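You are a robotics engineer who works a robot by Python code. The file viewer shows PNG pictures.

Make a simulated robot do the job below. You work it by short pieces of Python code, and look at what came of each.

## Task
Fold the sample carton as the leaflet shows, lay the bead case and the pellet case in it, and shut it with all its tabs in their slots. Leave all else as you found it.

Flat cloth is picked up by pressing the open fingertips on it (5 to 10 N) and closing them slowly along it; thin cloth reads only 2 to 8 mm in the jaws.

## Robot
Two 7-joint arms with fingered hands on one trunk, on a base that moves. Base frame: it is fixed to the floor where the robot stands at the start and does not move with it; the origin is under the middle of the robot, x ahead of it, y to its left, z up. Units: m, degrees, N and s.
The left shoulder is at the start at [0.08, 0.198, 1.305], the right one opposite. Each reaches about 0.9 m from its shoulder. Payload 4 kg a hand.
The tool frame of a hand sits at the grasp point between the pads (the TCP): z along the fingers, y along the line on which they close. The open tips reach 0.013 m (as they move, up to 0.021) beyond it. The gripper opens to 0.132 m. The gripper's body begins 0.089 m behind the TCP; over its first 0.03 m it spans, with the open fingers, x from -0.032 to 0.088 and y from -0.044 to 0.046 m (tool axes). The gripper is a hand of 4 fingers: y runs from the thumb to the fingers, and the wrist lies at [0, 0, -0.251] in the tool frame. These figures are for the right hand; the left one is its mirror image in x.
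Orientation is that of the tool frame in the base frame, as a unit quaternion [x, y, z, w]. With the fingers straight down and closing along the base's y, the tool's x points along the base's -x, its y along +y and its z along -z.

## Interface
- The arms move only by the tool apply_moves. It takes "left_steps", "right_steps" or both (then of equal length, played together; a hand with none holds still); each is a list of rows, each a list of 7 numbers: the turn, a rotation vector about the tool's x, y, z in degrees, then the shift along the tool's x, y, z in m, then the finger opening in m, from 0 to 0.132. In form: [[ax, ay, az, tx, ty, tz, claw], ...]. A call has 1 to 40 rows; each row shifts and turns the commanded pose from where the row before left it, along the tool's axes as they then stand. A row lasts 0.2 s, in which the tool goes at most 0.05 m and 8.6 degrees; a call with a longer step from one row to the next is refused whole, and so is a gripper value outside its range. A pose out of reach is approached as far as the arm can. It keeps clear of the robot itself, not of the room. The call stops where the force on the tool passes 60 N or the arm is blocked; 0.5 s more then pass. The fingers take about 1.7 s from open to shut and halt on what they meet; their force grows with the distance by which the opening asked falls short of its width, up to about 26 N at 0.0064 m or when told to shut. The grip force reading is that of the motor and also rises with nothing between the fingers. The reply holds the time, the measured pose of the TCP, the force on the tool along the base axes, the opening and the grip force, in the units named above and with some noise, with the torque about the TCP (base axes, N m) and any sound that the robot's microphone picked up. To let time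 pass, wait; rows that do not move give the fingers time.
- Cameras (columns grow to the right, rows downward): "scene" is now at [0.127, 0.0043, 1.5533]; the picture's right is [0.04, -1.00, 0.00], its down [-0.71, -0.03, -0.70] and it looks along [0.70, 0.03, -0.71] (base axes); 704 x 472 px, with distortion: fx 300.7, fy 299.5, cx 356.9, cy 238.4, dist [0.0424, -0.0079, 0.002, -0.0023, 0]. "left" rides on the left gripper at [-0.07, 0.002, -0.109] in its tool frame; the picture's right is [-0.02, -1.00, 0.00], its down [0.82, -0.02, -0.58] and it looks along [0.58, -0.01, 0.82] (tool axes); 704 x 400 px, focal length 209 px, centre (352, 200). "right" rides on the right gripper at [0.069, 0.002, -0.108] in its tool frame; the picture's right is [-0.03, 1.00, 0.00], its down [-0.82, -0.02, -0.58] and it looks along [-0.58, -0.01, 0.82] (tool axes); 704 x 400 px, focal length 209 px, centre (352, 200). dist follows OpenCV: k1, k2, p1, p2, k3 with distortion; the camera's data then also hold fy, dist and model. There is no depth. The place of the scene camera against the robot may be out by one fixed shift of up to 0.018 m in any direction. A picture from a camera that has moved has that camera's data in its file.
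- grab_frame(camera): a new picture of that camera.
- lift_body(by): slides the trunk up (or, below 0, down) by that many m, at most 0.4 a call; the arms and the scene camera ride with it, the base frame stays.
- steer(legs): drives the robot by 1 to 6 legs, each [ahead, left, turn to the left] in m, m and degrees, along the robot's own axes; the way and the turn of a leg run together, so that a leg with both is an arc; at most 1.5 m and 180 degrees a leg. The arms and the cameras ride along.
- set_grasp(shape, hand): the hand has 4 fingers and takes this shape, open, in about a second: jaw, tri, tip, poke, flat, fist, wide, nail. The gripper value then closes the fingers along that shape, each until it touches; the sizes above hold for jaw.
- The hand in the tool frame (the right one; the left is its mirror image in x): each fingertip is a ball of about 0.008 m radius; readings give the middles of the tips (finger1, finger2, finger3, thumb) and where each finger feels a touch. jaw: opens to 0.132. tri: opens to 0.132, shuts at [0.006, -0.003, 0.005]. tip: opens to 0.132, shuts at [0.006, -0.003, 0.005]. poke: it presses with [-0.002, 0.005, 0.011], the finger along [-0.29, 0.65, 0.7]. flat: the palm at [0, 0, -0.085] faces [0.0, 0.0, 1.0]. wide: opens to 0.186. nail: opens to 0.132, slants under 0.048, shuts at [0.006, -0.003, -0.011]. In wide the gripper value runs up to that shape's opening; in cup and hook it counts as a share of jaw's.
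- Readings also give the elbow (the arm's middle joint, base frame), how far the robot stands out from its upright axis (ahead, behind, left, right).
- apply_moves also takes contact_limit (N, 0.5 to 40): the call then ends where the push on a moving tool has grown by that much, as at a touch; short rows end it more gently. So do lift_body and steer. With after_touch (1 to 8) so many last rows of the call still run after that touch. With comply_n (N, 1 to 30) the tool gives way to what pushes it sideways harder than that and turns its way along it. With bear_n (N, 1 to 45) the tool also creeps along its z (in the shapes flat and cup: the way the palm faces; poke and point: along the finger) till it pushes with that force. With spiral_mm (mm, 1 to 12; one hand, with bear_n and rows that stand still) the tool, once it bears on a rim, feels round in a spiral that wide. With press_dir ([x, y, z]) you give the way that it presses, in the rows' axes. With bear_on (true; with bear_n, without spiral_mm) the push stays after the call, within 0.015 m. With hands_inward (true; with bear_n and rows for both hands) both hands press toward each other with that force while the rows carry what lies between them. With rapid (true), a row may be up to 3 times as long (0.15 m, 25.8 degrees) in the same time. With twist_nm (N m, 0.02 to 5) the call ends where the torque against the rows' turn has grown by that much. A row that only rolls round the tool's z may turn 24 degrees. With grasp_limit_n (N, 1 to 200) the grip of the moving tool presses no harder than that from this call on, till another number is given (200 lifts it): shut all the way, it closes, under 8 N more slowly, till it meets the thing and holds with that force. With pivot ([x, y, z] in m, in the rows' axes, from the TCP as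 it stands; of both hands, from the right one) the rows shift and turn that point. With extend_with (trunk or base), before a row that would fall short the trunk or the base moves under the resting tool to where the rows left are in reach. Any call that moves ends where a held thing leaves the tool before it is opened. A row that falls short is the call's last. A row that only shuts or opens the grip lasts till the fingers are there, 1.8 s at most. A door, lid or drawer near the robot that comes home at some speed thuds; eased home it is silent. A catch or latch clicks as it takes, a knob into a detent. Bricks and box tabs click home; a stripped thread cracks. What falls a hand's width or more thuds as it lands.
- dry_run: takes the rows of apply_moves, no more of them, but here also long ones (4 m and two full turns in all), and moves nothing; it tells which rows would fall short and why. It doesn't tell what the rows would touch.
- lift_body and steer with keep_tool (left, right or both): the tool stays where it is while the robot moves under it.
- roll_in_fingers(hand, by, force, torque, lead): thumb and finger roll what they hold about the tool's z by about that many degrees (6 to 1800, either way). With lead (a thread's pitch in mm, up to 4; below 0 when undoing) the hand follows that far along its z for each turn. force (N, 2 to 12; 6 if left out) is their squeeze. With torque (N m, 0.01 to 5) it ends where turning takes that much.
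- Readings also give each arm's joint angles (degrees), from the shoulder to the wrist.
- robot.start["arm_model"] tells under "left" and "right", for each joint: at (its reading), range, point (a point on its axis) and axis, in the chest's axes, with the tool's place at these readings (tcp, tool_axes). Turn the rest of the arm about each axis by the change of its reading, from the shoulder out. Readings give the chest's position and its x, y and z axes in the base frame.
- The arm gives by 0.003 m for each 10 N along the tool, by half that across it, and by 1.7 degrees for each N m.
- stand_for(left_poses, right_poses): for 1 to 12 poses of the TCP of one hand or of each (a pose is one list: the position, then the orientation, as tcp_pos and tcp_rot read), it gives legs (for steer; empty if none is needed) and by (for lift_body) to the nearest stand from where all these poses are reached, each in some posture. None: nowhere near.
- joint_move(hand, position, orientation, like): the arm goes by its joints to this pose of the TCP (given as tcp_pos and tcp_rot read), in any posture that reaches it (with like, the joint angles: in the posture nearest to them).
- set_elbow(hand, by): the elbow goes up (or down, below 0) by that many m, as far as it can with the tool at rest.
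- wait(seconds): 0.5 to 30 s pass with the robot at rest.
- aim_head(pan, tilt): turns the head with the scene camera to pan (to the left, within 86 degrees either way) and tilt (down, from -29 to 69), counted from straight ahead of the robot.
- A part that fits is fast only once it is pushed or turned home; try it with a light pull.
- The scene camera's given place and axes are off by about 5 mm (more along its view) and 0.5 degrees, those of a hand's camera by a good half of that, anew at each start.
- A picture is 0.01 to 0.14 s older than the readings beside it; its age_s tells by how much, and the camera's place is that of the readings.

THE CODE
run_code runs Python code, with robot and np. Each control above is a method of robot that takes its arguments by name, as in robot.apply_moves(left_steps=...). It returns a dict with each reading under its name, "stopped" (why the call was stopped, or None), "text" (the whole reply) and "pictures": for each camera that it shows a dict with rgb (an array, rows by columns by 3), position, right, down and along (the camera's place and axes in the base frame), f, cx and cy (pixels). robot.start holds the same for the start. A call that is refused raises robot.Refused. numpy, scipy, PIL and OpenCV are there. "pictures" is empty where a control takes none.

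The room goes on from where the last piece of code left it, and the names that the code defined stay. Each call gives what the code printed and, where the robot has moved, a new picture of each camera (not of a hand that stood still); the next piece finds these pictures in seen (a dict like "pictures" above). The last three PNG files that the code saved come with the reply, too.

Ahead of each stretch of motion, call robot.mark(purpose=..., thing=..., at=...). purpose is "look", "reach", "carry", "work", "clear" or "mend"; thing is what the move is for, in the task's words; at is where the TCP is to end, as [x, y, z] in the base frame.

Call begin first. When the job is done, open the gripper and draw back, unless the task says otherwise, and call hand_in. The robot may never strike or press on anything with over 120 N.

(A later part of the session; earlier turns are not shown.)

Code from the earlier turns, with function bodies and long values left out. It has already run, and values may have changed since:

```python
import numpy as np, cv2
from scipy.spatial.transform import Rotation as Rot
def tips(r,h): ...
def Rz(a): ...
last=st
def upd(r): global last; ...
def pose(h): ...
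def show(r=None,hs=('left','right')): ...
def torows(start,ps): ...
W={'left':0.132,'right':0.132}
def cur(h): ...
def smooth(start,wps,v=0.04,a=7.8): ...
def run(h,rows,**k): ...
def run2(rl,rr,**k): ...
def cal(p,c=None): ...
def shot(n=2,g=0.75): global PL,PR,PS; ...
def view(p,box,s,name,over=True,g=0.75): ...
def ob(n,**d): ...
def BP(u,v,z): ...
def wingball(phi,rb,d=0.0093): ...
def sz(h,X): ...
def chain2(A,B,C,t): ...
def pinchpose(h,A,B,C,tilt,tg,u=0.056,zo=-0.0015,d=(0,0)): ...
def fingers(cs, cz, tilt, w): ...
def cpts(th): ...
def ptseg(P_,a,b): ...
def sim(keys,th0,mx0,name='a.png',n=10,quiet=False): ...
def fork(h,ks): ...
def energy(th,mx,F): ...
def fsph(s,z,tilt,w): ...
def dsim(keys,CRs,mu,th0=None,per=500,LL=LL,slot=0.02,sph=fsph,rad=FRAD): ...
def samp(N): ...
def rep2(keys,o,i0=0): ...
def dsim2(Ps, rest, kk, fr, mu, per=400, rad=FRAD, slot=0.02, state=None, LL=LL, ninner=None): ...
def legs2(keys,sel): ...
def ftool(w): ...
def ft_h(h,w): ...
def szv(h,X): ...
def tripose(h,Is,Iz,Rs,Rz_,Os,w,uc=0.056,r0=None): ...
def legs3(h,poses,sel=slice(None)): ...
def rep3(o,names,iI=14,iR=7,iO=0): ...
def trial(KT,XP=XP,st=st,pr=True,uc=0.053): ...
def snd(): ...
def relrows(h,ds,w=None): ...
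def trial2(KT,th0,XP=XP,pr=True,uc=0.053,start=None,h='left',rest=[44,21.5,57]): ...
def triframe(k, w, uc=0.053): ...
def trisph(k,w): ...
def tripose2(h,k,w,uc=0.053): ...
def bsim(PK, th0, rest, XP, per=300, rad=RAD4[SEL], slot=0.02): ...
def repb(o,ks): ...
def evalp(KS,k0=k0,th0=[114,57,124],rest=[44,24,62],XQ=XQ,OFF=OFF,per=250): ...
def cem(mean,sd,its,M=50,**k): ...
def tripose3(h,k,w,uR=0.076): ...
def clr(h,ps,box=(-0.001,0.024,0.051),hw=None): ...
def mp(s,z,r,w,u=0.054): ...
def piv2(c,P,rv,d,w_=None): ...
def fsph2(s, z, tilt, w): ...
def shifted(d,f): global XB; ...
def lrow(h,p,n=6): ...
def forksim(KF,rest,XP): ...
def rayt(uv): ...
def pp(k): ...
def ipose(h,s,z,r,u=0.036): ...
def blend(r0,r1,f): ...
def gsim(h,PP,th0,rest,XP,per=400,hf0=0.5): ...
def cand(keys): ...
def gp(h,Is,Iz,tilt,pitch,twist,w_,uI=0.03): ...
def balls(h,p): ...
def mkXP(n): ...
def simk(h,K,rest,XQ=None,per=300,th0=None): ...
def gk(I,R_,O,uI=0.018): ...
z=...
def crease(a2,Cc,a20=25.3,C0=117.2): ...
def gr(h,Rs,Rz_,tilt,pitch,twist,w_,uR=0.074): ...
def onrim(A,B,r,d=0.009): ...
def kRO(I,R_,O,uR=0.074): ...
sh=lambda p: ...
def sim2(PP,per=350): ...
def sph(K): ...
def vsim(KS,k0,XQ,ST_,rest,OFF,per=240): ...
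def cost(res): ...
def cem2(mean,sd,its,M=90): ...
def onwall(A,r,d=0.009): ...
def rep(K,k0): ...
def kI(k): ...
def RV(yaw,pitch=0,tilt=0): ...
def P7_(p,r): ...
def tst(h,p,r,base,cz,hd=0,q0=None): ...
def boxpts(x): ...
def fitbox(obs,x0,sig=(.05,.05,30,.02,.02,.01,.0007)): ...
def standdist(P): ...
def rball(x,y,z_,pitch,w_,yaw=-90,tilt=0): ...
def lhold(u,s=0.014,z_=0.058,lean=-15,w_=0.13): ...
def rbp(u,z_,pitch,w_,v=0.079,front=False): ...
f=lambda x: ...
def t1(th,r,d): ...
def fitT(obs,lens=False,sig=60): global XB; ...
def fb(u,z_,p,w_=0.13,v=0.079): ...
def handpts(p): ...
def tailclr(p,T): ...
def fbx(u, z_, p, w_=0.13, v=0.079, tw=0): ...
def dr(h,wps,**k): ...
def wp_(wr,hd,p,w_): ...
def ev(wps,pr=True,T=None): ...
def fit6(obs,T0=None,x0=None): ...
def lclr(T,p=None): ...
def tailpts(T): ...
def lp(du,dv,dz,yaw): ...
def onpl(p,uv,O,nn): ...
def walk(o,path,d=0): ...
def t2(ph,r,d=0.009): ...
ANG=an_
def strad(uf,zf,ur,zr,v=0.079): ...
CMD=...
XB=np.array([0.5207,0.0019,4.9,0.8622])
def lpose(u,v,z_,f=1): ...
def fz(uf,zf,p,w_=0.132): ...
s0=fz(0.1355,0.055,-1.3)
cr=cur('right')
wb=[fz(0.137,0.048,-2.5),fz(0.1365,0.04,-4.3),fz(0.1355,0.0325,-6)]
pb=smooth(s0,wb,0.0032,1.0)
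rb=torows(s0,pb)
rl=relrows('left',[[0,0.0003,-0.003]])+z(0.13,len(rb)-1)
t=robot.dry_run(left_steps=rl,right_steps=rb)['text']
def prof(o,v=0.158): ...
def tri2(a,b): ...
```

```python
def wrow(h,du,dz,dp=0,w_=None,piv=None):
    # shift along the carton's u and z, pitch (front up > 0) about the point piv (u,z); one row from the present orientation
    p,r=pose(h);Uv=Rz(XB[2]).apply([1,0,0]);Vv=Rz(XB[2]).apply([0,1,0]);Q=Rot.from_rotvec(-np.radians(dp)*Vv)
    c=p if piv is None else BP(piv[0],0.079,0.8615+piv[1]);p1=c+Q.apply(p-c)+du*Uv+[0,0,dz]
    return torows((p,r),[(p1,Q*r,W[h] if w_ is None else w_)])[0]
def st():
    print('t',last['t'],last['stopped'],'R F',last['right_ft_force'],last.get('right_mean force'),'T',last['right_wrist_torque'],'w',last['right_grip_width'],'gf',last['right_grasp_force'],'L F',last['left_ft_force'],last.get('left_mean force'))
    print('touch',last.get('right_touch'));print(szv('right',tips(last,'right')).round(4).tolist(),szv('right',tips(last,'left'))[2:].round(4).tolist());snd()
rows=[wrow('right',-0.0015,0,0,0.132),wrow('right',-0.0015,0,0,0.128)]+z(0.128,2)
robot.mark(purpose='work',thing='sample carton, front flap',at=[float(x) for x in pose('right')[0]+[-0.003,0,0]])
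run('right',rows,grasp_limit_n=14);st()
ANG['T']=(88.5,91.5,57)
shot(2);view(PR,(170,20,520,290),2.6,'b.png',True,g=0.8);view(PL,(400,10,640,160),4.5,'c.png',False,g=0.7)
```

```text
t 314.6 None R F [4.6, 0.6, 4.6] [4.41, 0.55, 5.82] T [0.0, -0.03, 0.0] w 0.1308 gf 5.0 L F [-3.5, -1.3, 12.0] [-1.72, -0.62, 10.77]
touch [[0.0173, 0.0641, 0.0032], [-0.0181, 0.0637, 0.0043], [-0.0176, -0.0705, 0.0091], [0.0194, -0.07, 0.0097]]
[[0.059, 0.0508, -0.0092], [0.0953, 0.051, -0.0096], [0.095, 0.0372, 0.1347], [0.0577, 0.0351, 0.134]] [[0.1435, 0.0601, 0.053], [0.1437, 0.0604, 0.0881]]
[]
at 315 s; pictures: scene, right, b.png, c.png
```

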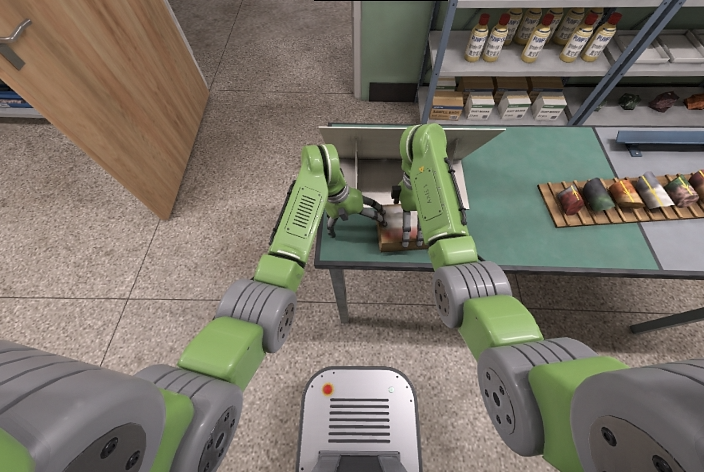

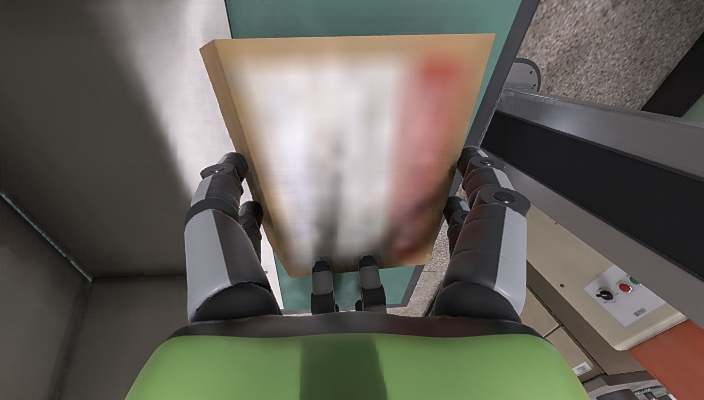

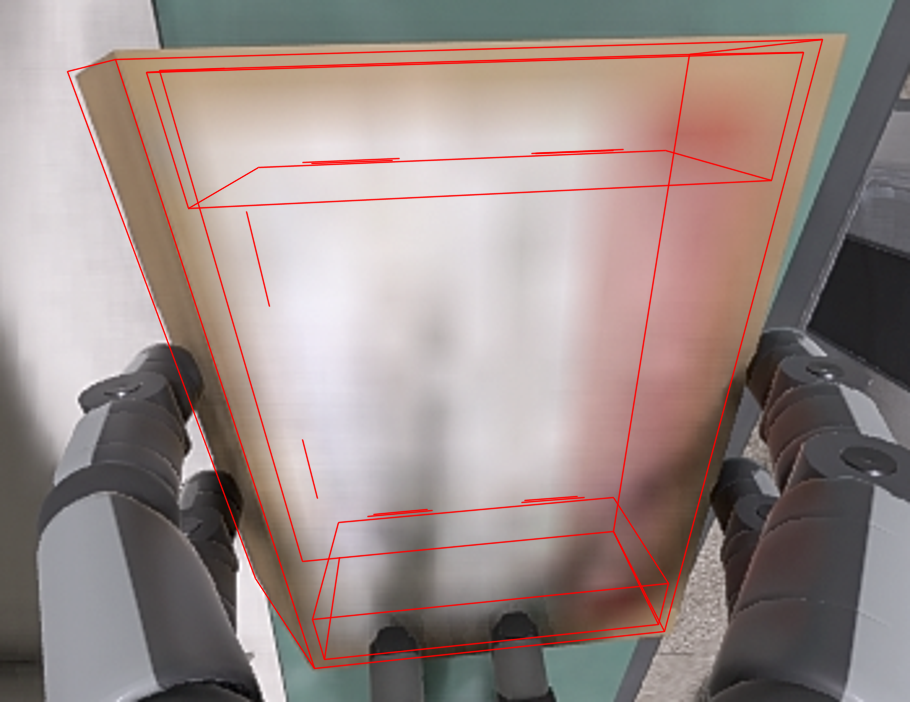

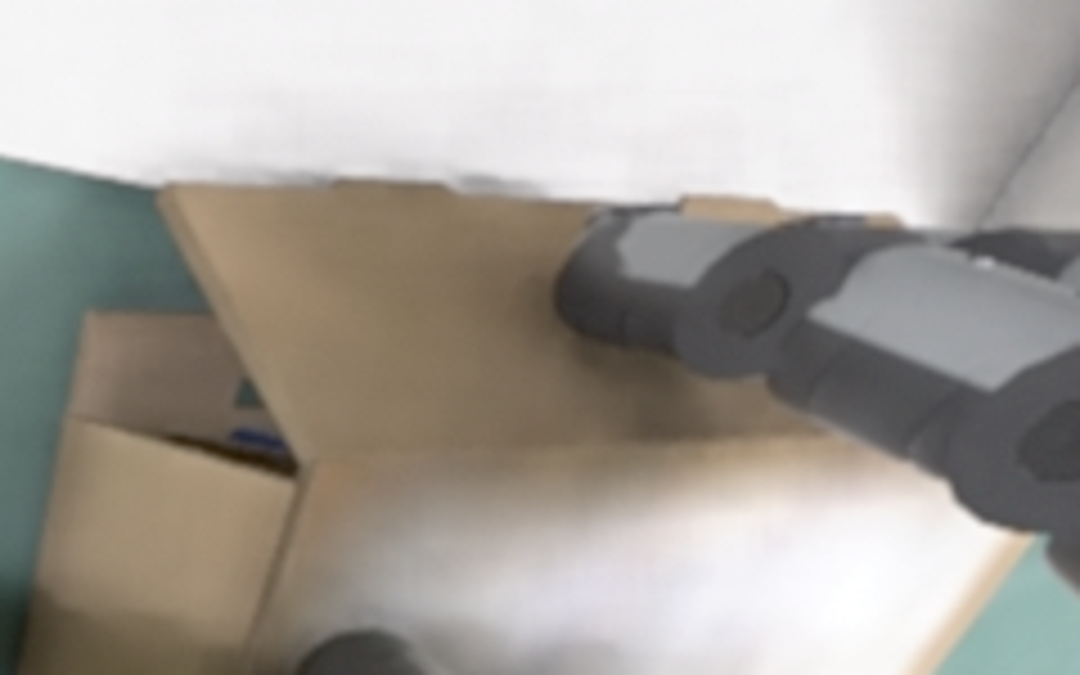

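```python
prof(ob('c',tipO=(172,185),tipI=(157,197),hingeO=(315,463),hingeI=(298,466),lipTop=(85,312),wallFoot=(67,418),wallTop=(297,485)))
prof(ob('c',t0=(338,179)),0.1265);prof(ob('c',t1=(443,183)),0.107);prof(ob('c',t2=(683,197)),0.054)
print('v,z,u T3R',tri2((PL,ob('c',a=(897,216))[1]['a']),(PR,ob('b',a=(76,76))[1]['a'])))
print(last['right_fingertips'],last['right_tcp_pos'],np.degrees(np.arcsin(pose('right')[1].apply([0,0,1])[0])))
```

```text
tipO u 0.1415 z 0.0171; tipI u 0.1402 z 0.0145; hingeO u 0.1156 z 0.0545; hingeI u 0.1148 z 0.0522; lipTop u 0.1260 z 0.0023; wallFoot u 0.1114 z 0.0026; wallTop u 0.1129 z 0.0530; 
t0 u 0.1431 z 0.0109; 
t1 u 0.1432 z 0.0105; 
t2 u 0.1429 z 0.0081; 
v,z,u T3R [0.001  0.0092 0.1418]
[[0.018, 0.0703, 0.0063], [-0.0183, 0.0706, 0.0061], [-0.0175, -0.0743, 0.0039], [0.0198, -0.0737, 0.0061]] [0.5752, 0.0841, 0.9108] -6.301000804494934
at 315 s; pictures: none, as the robot has not moved
```

```python
rl=relrows('left',[[0,0,-0.0+0.008],[0,0,0.008],[0,0,0.003]])+z(0.13,2)
rr=[wrow('right',0,0.0015,0.3,0.128,piv=(-0.0095,0.051)),wrow('right',0,0.0015,0.5,0.128,piv=(-0.0095,0.051)),wrow('right',-0.001,0,0.3,0.1245,piv=(-0.0095,0.051))]+z(0.1245,2)
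robot.mark(purpose='work',thing='sample carton, front flap',at=[float(x) for x in pose('right')[0]+[-0.001,0,0.003]])
run2(rl,rr);st()
ANG['T']=(88.5,90,70)
shot(2);view(PR,(170,20,520,290),2.6,'b.png',True,g=0.8);view(PL,(380,20,640,290),4,'c.png',False,g=0.7)
```

```text
t 316.2 None R F [1.8, 0.5, 2.8] [1.32, -0.32, 3.46] T [0.01, -0.2, -0.02] w 0.1299 gf 9.5 L F [-0.1, 0.0, -0.6] [-0.08, 0.07, 0.15]
touch [[0.0176, 0.0656, 0.0038], [-0.0184, 0.0648, 0.0039], [-0.0177, -0.0671, 0.0094], [0.0195, -0.0667, 0.0106]]
[[0.0587, 0.0505, -0.0129], [0.095, 0.0506, -0.0132], [0.0951, 0.0404, 0.1294], [0.0579, 0.039, 0.1279]] [[0.144, 0.0708, 0.0527], [0.1442, 0.0705, 0.0891]]
[]
at 317 s; pictures: scene, right, left, b.png, c.png
```

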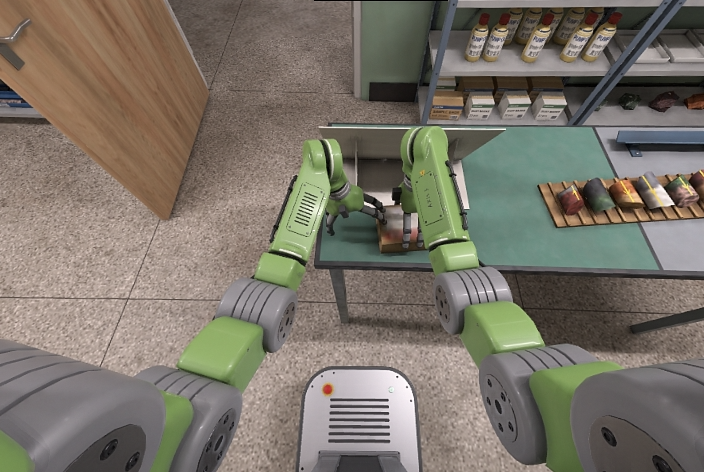

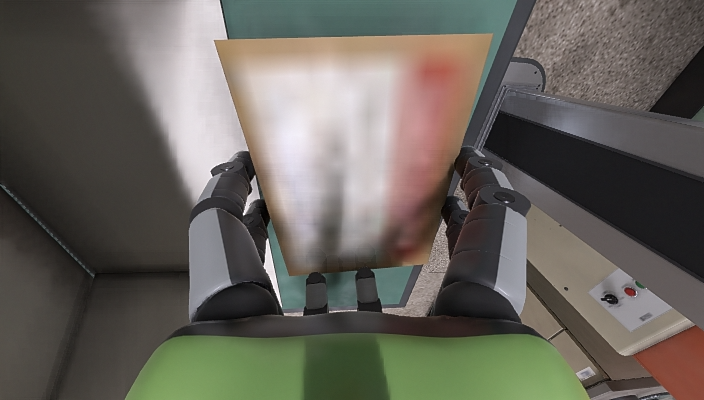

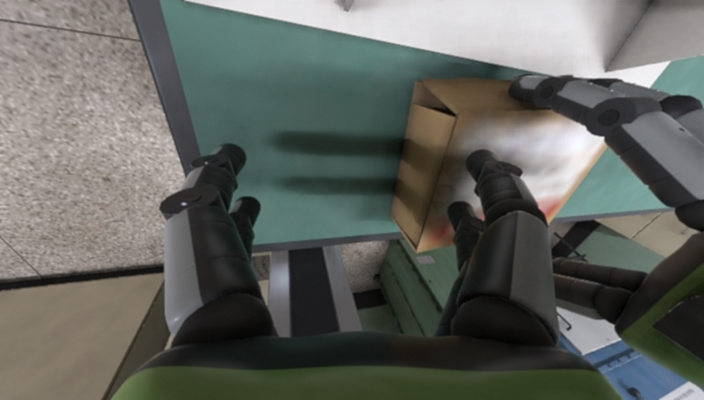

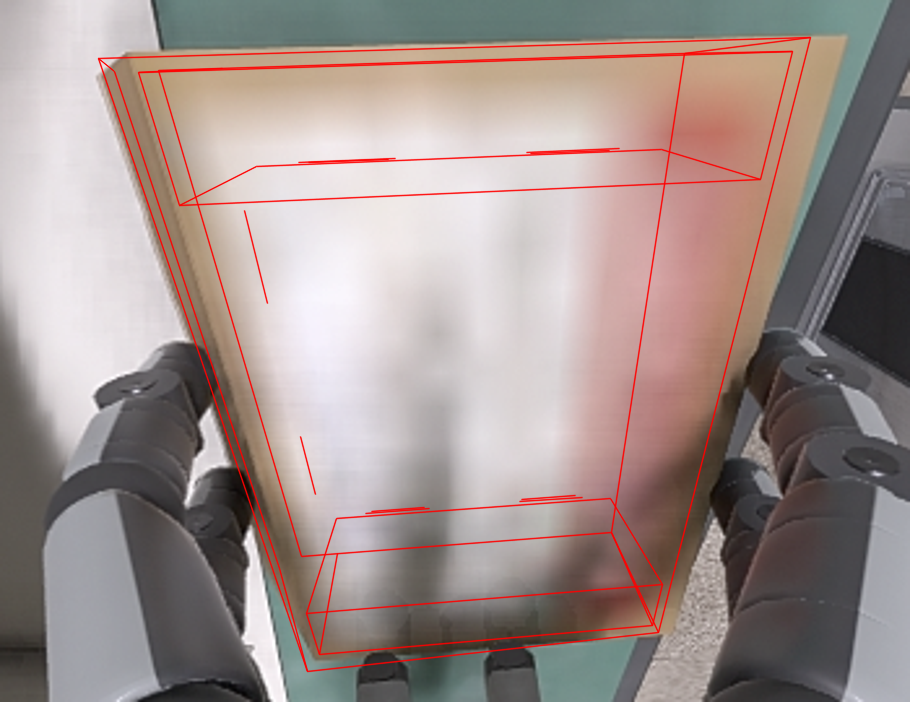

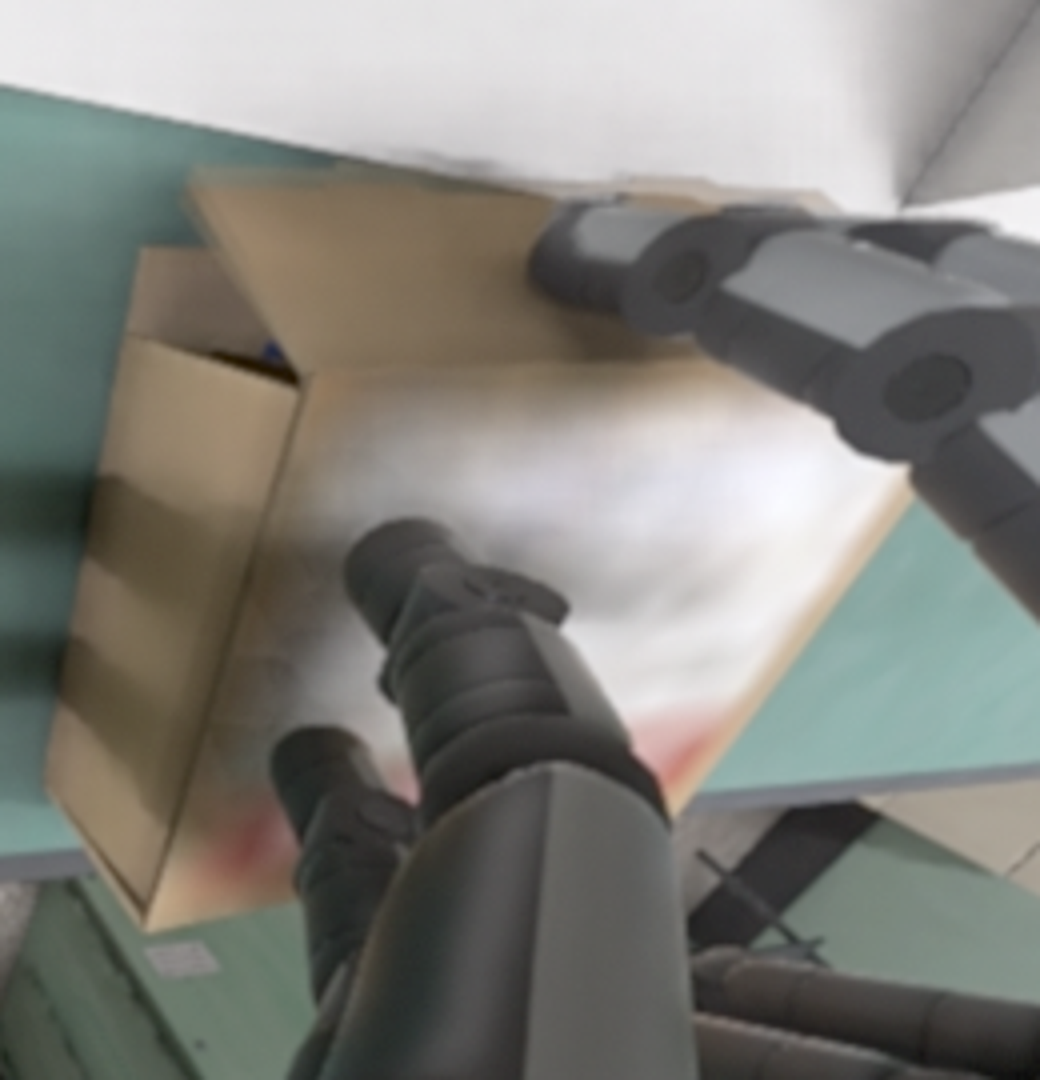

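```python
r=robot.grab_frame(camera='left');print([k for k in r.keys()][:12]);upd(r)
shot(3);st()
view(PR,(170,20,520,290),2.6,'b.png',True,g=0.8);view(PL,(380,50,640,290),4,'c.png',False,g=0.7);view(PL,(400,60,540,130),8,'d.png',False,g=0.55)
```

```text
['stopped', 'text', 'taken', 'pictures']
t 316.2 None R F [1.8, 0.5, 2.8] [1.32, -0.32, 3.46] T [0.01, -0.2, -0.02] w 0.1299 gf 9.5 L F [-0.1, 0.0, -0.6] [-0.08, 0.07, 0.15]
touch [[0.0176, 0.0656, 0.0038], [-0.0184, 0.0648, 0.0039], [-0.0177, -0.0671, 0.0094], [0.0195, -0.0667, 0.0106]]
[[0.0587, 0.0505, -0.0129], [0.095, 0.0506, -0.0132], [0.0951, 0.0404, 0.1294], [0.0579, 0.039, 0.1279]] [[0.144, 0.0708, 0.0527], [0.1442, 0.0705, 0.0891]]
[]
at 317 s; pictures: b.png, c.png, d.png
```

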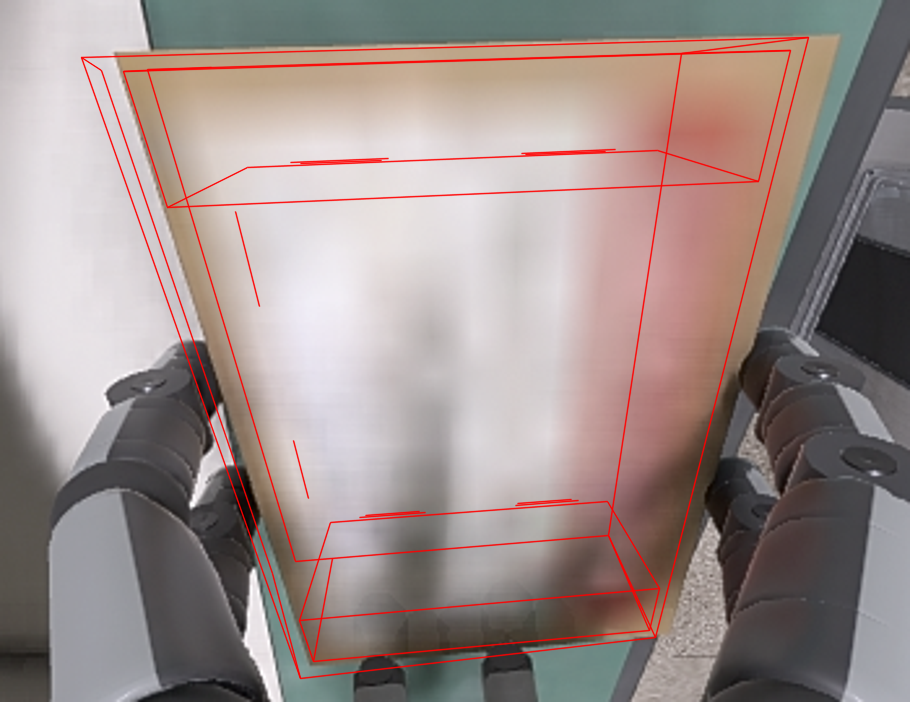

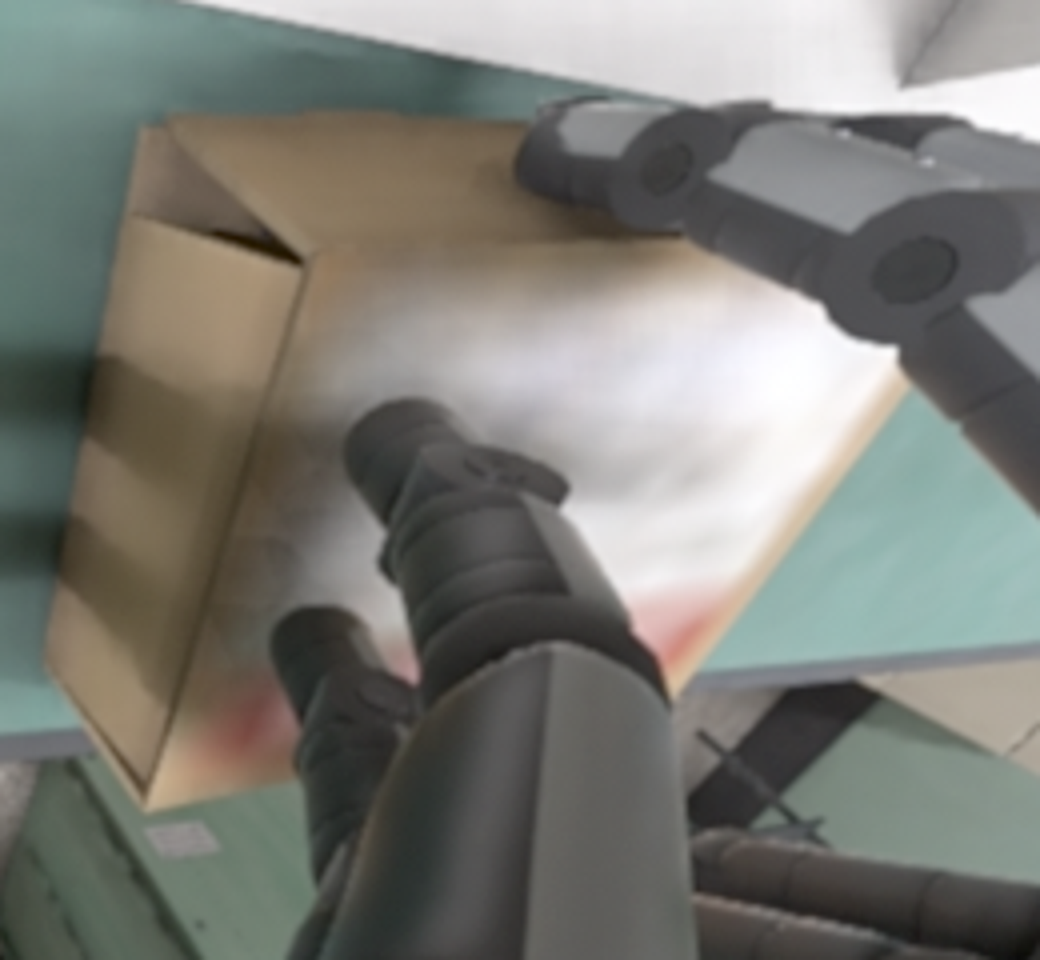

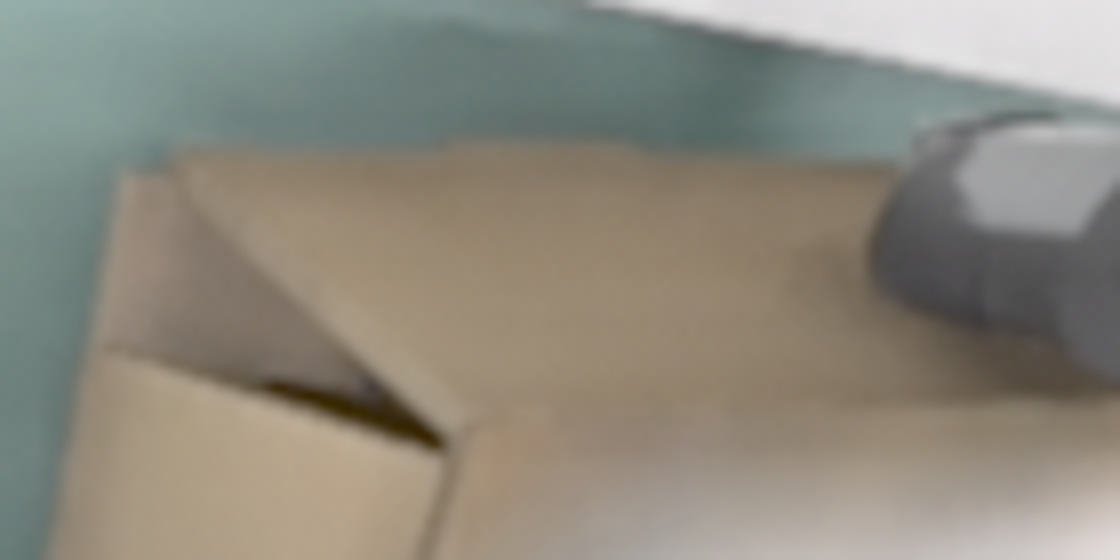

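```python
prof(ob('d',tipO=(182,149),tipI=(168,166),hingeO=(470,422),hingeI=(446,436),lipTop=(122,176),wallFoot=(88,345),wallTop=(446,456)))
prof(ob('c',bN=(45,662),T1o=(147,812)))
prof(ob('d',t0=(450,141),e=(430,153)),0.1265);prof(ob('d',t1=(630,143),e=(660,157)),0.107)
prof(ob('b',T1=(668,635),T2=(311,667)),0.158)
for k,v in ob('b',T1R=(840,34),T2R=(115,53),T1L=(668,635),T2L=(311,667))[1].items():
    print(k,szv('right',[onpl(PR,v,np.array([0,0,0.8615+0.0528]),np.array([0,0,1.]))])[0].round(4))
```

```text
tipO u 0.1253 z 0.0128; tipI u 0.1239 z 0.0111; hingeO u 0.1125 z 0.0563; hingeI u 0.1111 z 0.0543; lipTop u 0.1224 z 0.0037; wallFoot u 0.1081 z 0.0029; wallTop u 0.1099 z 0.0549; 
bN u -0.0032 z 0.0027; T1o u -0.0026 z 0.0567; 
t0 u 0.1257 z 0.0069; e u 0.1246 z 0.0046; 
t1 u 0.1258 z 0.0078; e u 0.1251 z 0.0120; 
T1 u -0.0057 z 0.0516; T2 u 0.1129 z 0.0512; 
T1R [-0.0002  0.0528 -0.0061]
T2R [-0.0004  0.0528  0.1115]
T1L [ 0.1564  0.0528 -0.005 ]
T2L [0.1558 0.0528 0.1123]
at 317 s; pictures: none, as the robot has not moved
```

```python
XB[:2]-=0.0038*Rz(XB[2]).apply([1,0,0])[:2]
upd(robot.wait(seconds=0.5));st();print(last['right_fingertips'])
shot(3);view(PL,(400,60,540,130),8,'d.png',False,g=0.55)
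```

```text
t 317.1 None R F [-1.5, -1.1, 4.2] [-1.03, -0.47, 4.01] T [0.02, -0.05, -0.03] w 0.128 gf 14.0 L F [-0.2, -0.1, 0.4] [-0.15, 0.09, 0.08]
touch [[0.0179, 0.0632, 0.0037], [-0.017, 0.0627, 0.0038], [-0.0181, -0.0625, 0.0088], [0.0188, -0.0625, 0.0096]]
[[0.0587, 0.0494, -0.0093], [0.095, 0.0501, -0.0086], [0.0948, 0.0377, 0.1266], [0.0577, 0.0389, 0.1267]] [[0.1439, 0.0708, 0.0563], [0.1441, 0.0705, 0.0927]]
[]
[[0.018, 0.0683, 0.008], [-0.0183, 0.0677, 0.0071], [-0.018, -0.0681, 0.0072], [0.0191, -0.0681, 0.0061]]
at 317 s; pictures: scene, d.png
```

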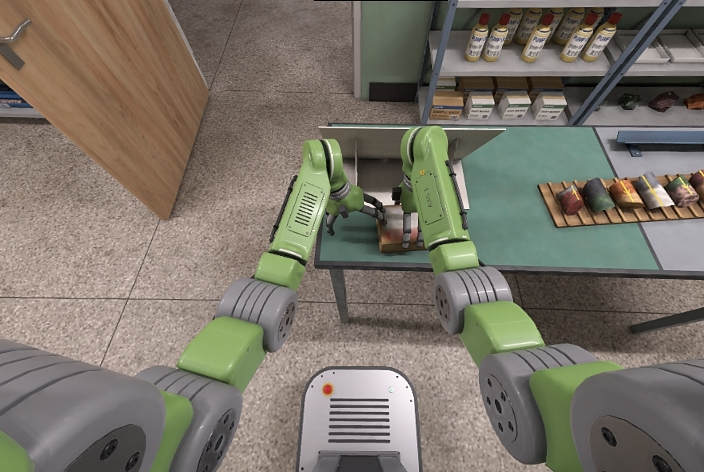

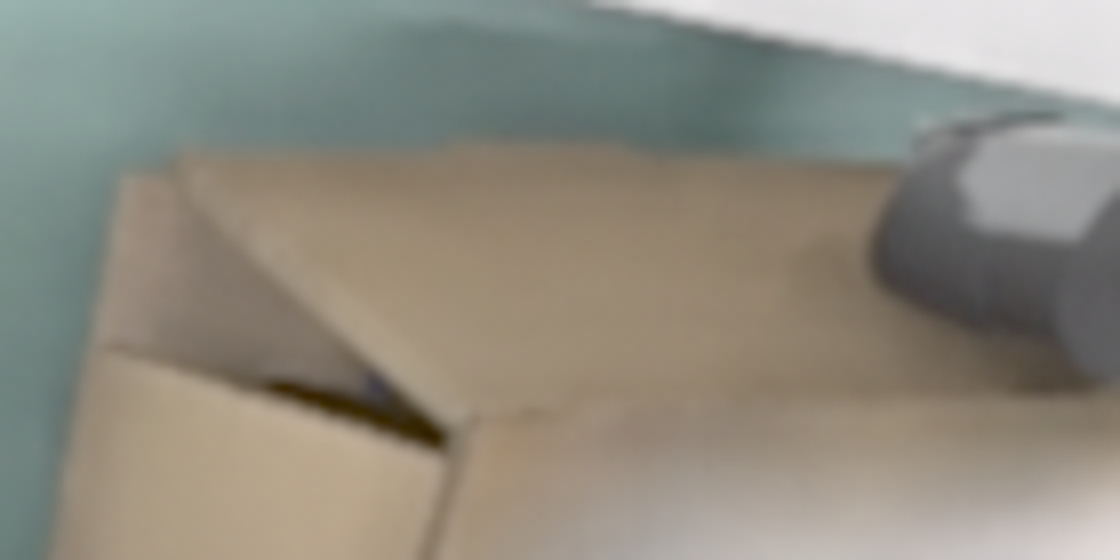

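```python
pv=(-0.009,0.05)
rr=[wrow('right',0.0004,0,1.2,piv=pv),wrow('right',0.0003,0,1.3,piv=pv),wrow('right',0,0,1.2,piv=pv)]+z(W['right'],2)
robot.mark(purpose='work',thing='sample carton, front flap',at=[float(x) for x in pose('right')[0]+[0,0,0.004]])
run('right',rr);st()
shot(3);view(PL,(380,50,640,290),4,'c.png',False,g=0.7);view(PL,(400,60,540,130),8,'d.png',False,g=0.55)
```

```text
t 318.6 None R F [-0.3, -0.5, 1.6] [-0.76, 0.03, 2.24] T [-0.03, 0.05, 0.0] w 0.1272 gf 12.8 L F [-0.6, 0.4, -0.1] [0.23, 0.06, -0.01]
touch [[0.0177, 0.0606, 0.0058], [-0.0183, 0.0609, 0.0058], [-0.0177, -0.0605, 0.0062], [0.0177, -0.0598, 0.002]]
[[0.0591, 0.0498, -0.0046], [0.0955, 0.0503, -0.0043], [0.0949, 0.0434, 0.1296], [0.0572, 0.0455, 0.1292]] [[0.1439, 0.0707, 0.0565], [0.1441, 0.0704, 0.0929]]
[]
at 319 s; pictures: scene, right, c.png, d.png
```

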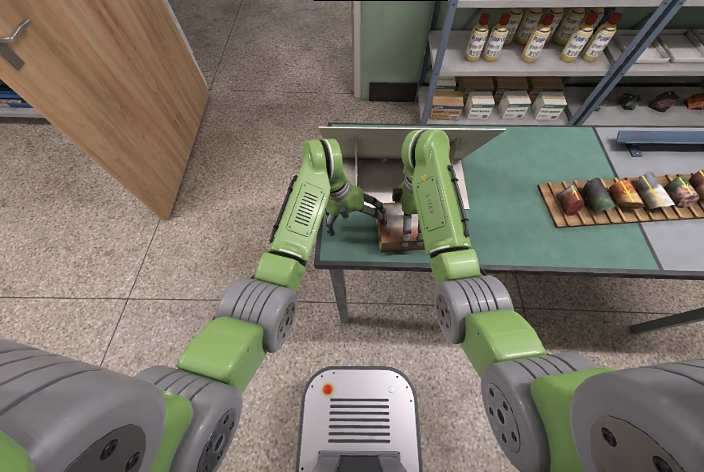

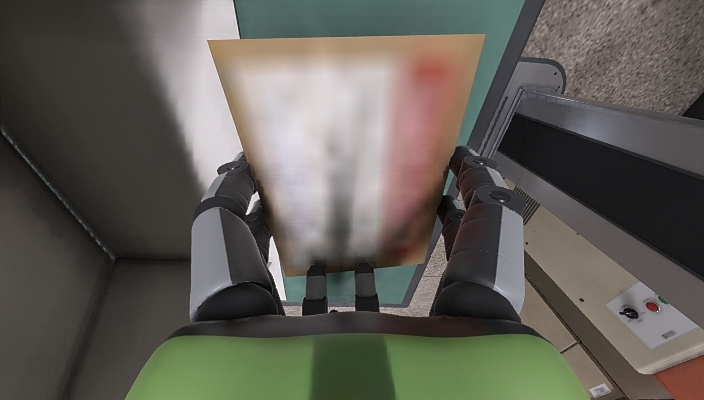

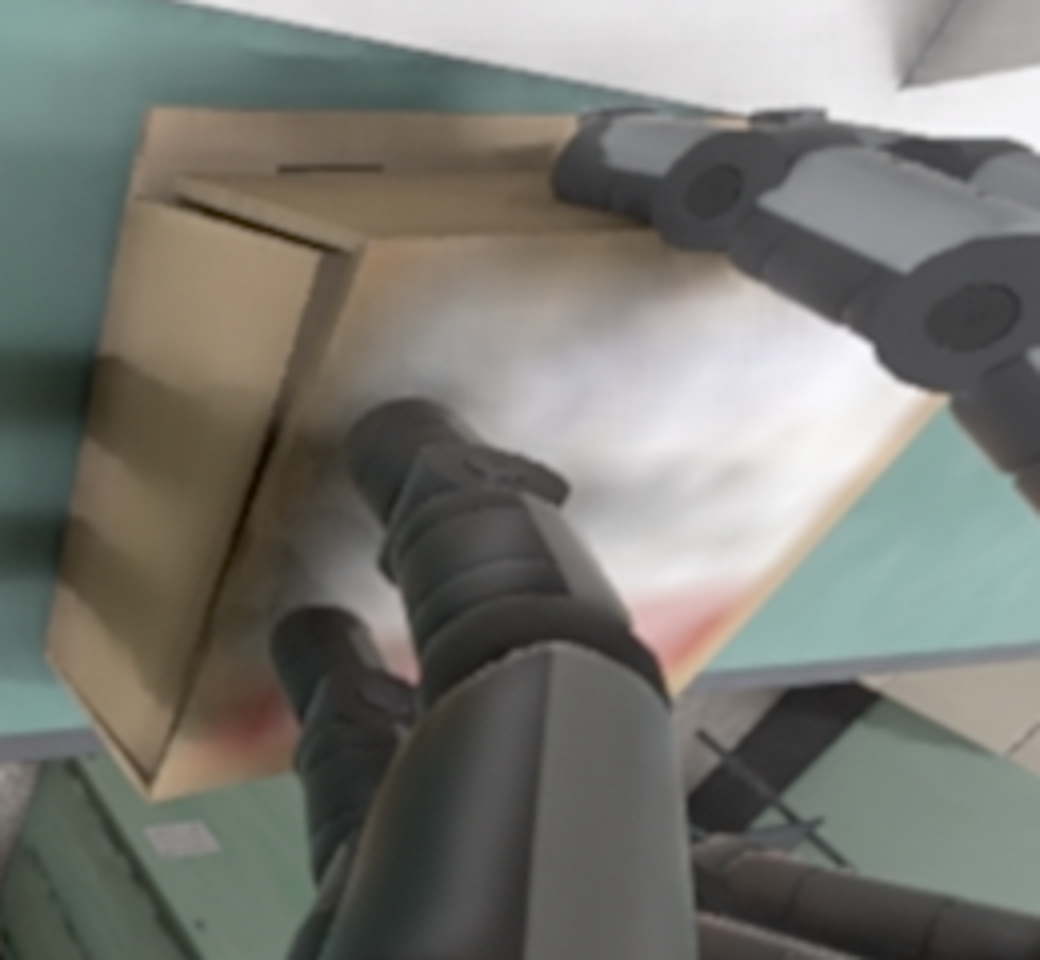

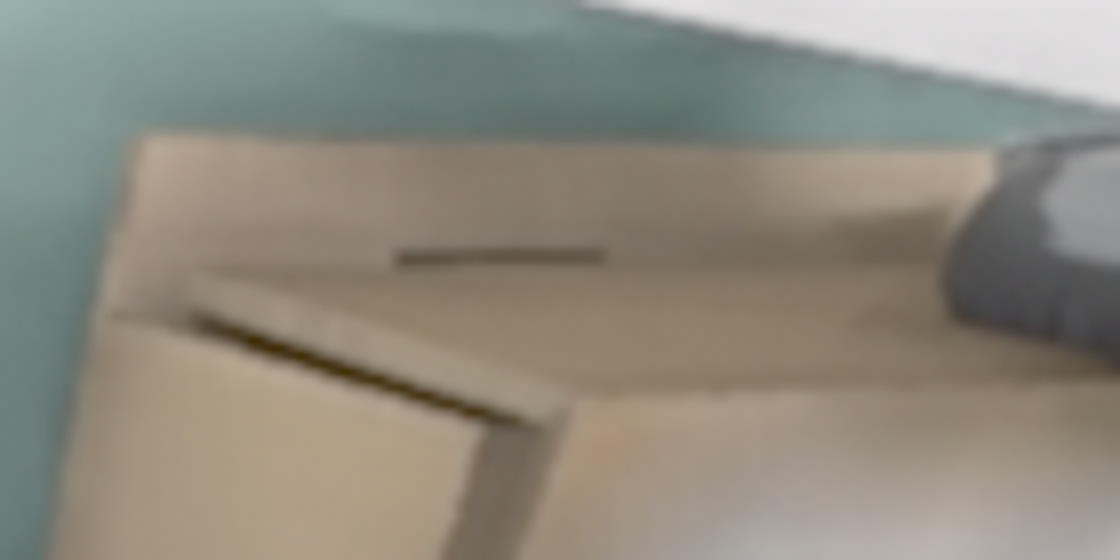

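```python
XB[:2]+=0.004*Rz(XB[2]).apply([1,0,0])[:2]
pv=(-0.009,0.05)
rr=[wrow('right',0,0,-1.0,piv=pv)]*5+z(W['right'],2)
rl=relrows('left',[[0,0,-0.0036]]*5)+z(0.13,2)
robot.mark(purpose='work',thing='sample carton, front tabs',at=[float(x) for x in pose('right')[0]+[0,0,-0.005]])
run2(rl,rr);st();print(last['text'].split('stops so far')[-1])
shot(3);view(PL,(380,50,640,290),4,'c.png',False,g=0.7);view(PL,(400,60,540,130),8,'d.png',False,g=0.55)
```

```text
t 320.7 None R F [-0.9, 0.3, 5.8] [-1.36, -1.25, 5.2] T [0.04, -0.06, 0.06] w 0.127 gf 12.3 L F [-0.1, 0.3, 8.8] [-0.45, 2.58, 8.65]
touch [[0.0179, 0.0613, 0.0052], [-0.018, 0.0606, 0.0039], [-0.0181, -0.0599, 0.0047], [0.0182, -0.0598, 0.0017]]
[[0.0587, 0.0492, -0.0082], [0.095, 0.0503, -0.008], [0.0948, 0.0347, 0.1225], [0.0582, 0.0357, 0.1228]] [[0.1415, 0.058, 0.0523], [0.1423, 0.0586, 0.0878]]
['heard: click, click']
: 1
at 321 s; pictures: scene, right, left, c.png, d.png
```

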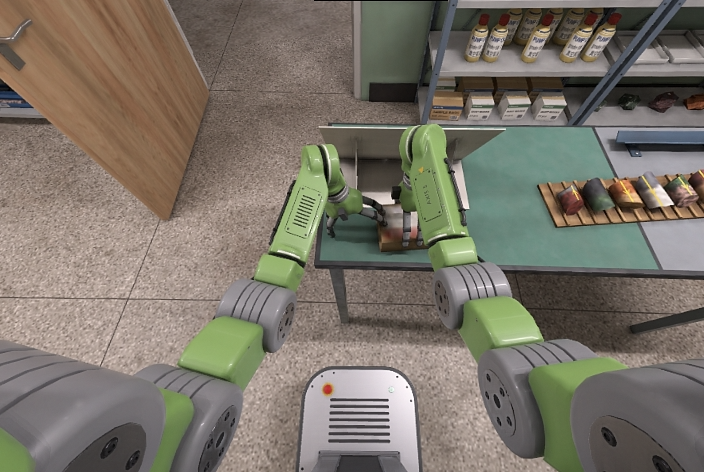

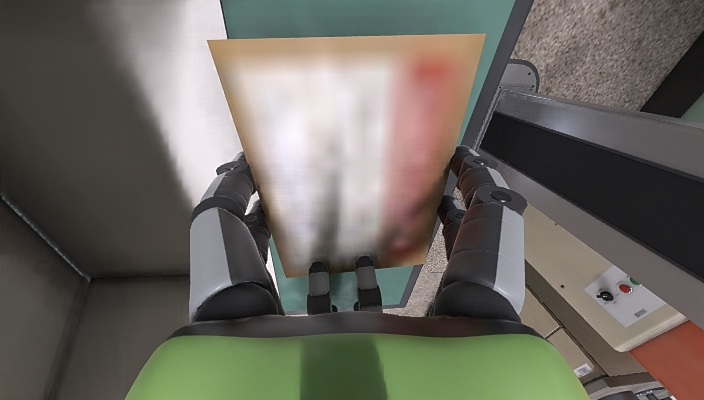

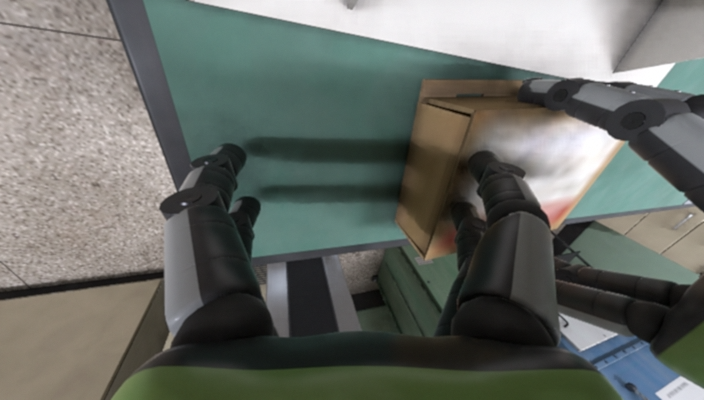

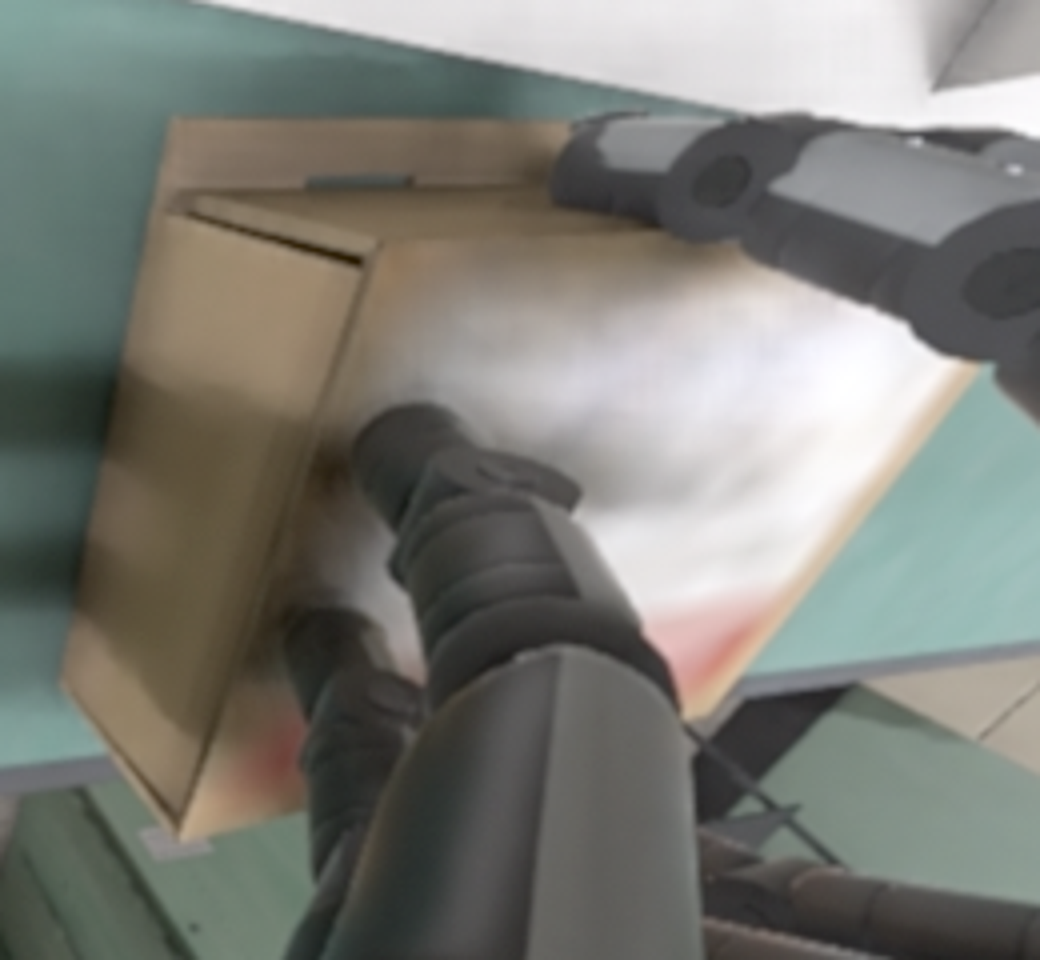

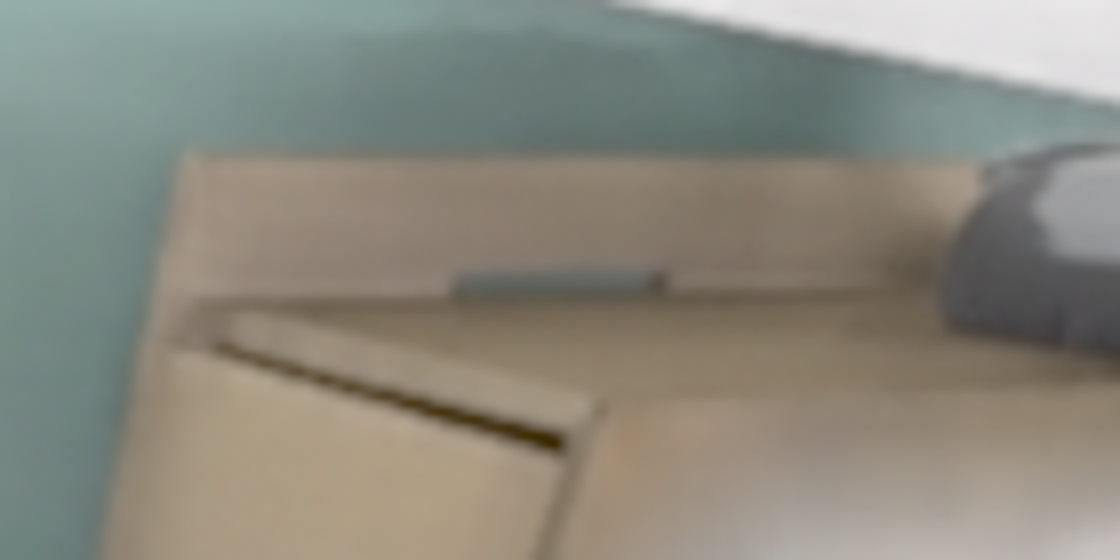

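```python
rr=z(0.132,3)+[wrow('right',0,0.012,1.5,0.132),wrow('right',0,0.022,1.5,0.132),wrow('right',-0.002,0.028,1.5,0.132),wrow('right',-0.005,0.025,1.5,0.132)]
rl=z(0.13,4)+relrows('left',[[0,0,0.008],[0,0,0.012],[0,0,0.014]])
robot.mark(purpose='clear',thing='sample carton',at=[float(x) for x in pose('right')[0]+[-0.01,0,0.087]])
run2(rl,rr);st()
shot(3);view(PL,(360,30,660,290),3.4,'c.png',False,g=0.7);view(PR,(150,0,560,300),2.4,'b.png',False,g=0.8)
```

```text
t 325.0 None R F [-0.1, -1.2, 0.7] None T [0.03, 0.01, 0.0] w 0.1313 gf 0.0 L F [0.6, -0.7, 0.5] None
touch None
[[0.0594, 0.13, -0.0283], [0.0949, 0.1311, -0.0289], [0.0942, 0.1293, 0.1196], [0.0578, 0.1292, 0.1205]] [[0.1431, 0.0858, 0.0513], [0.1421, 0.0865, 0.0867]]
[]
at 325 s; pictures: scene, right, left, c.png, b.png
```

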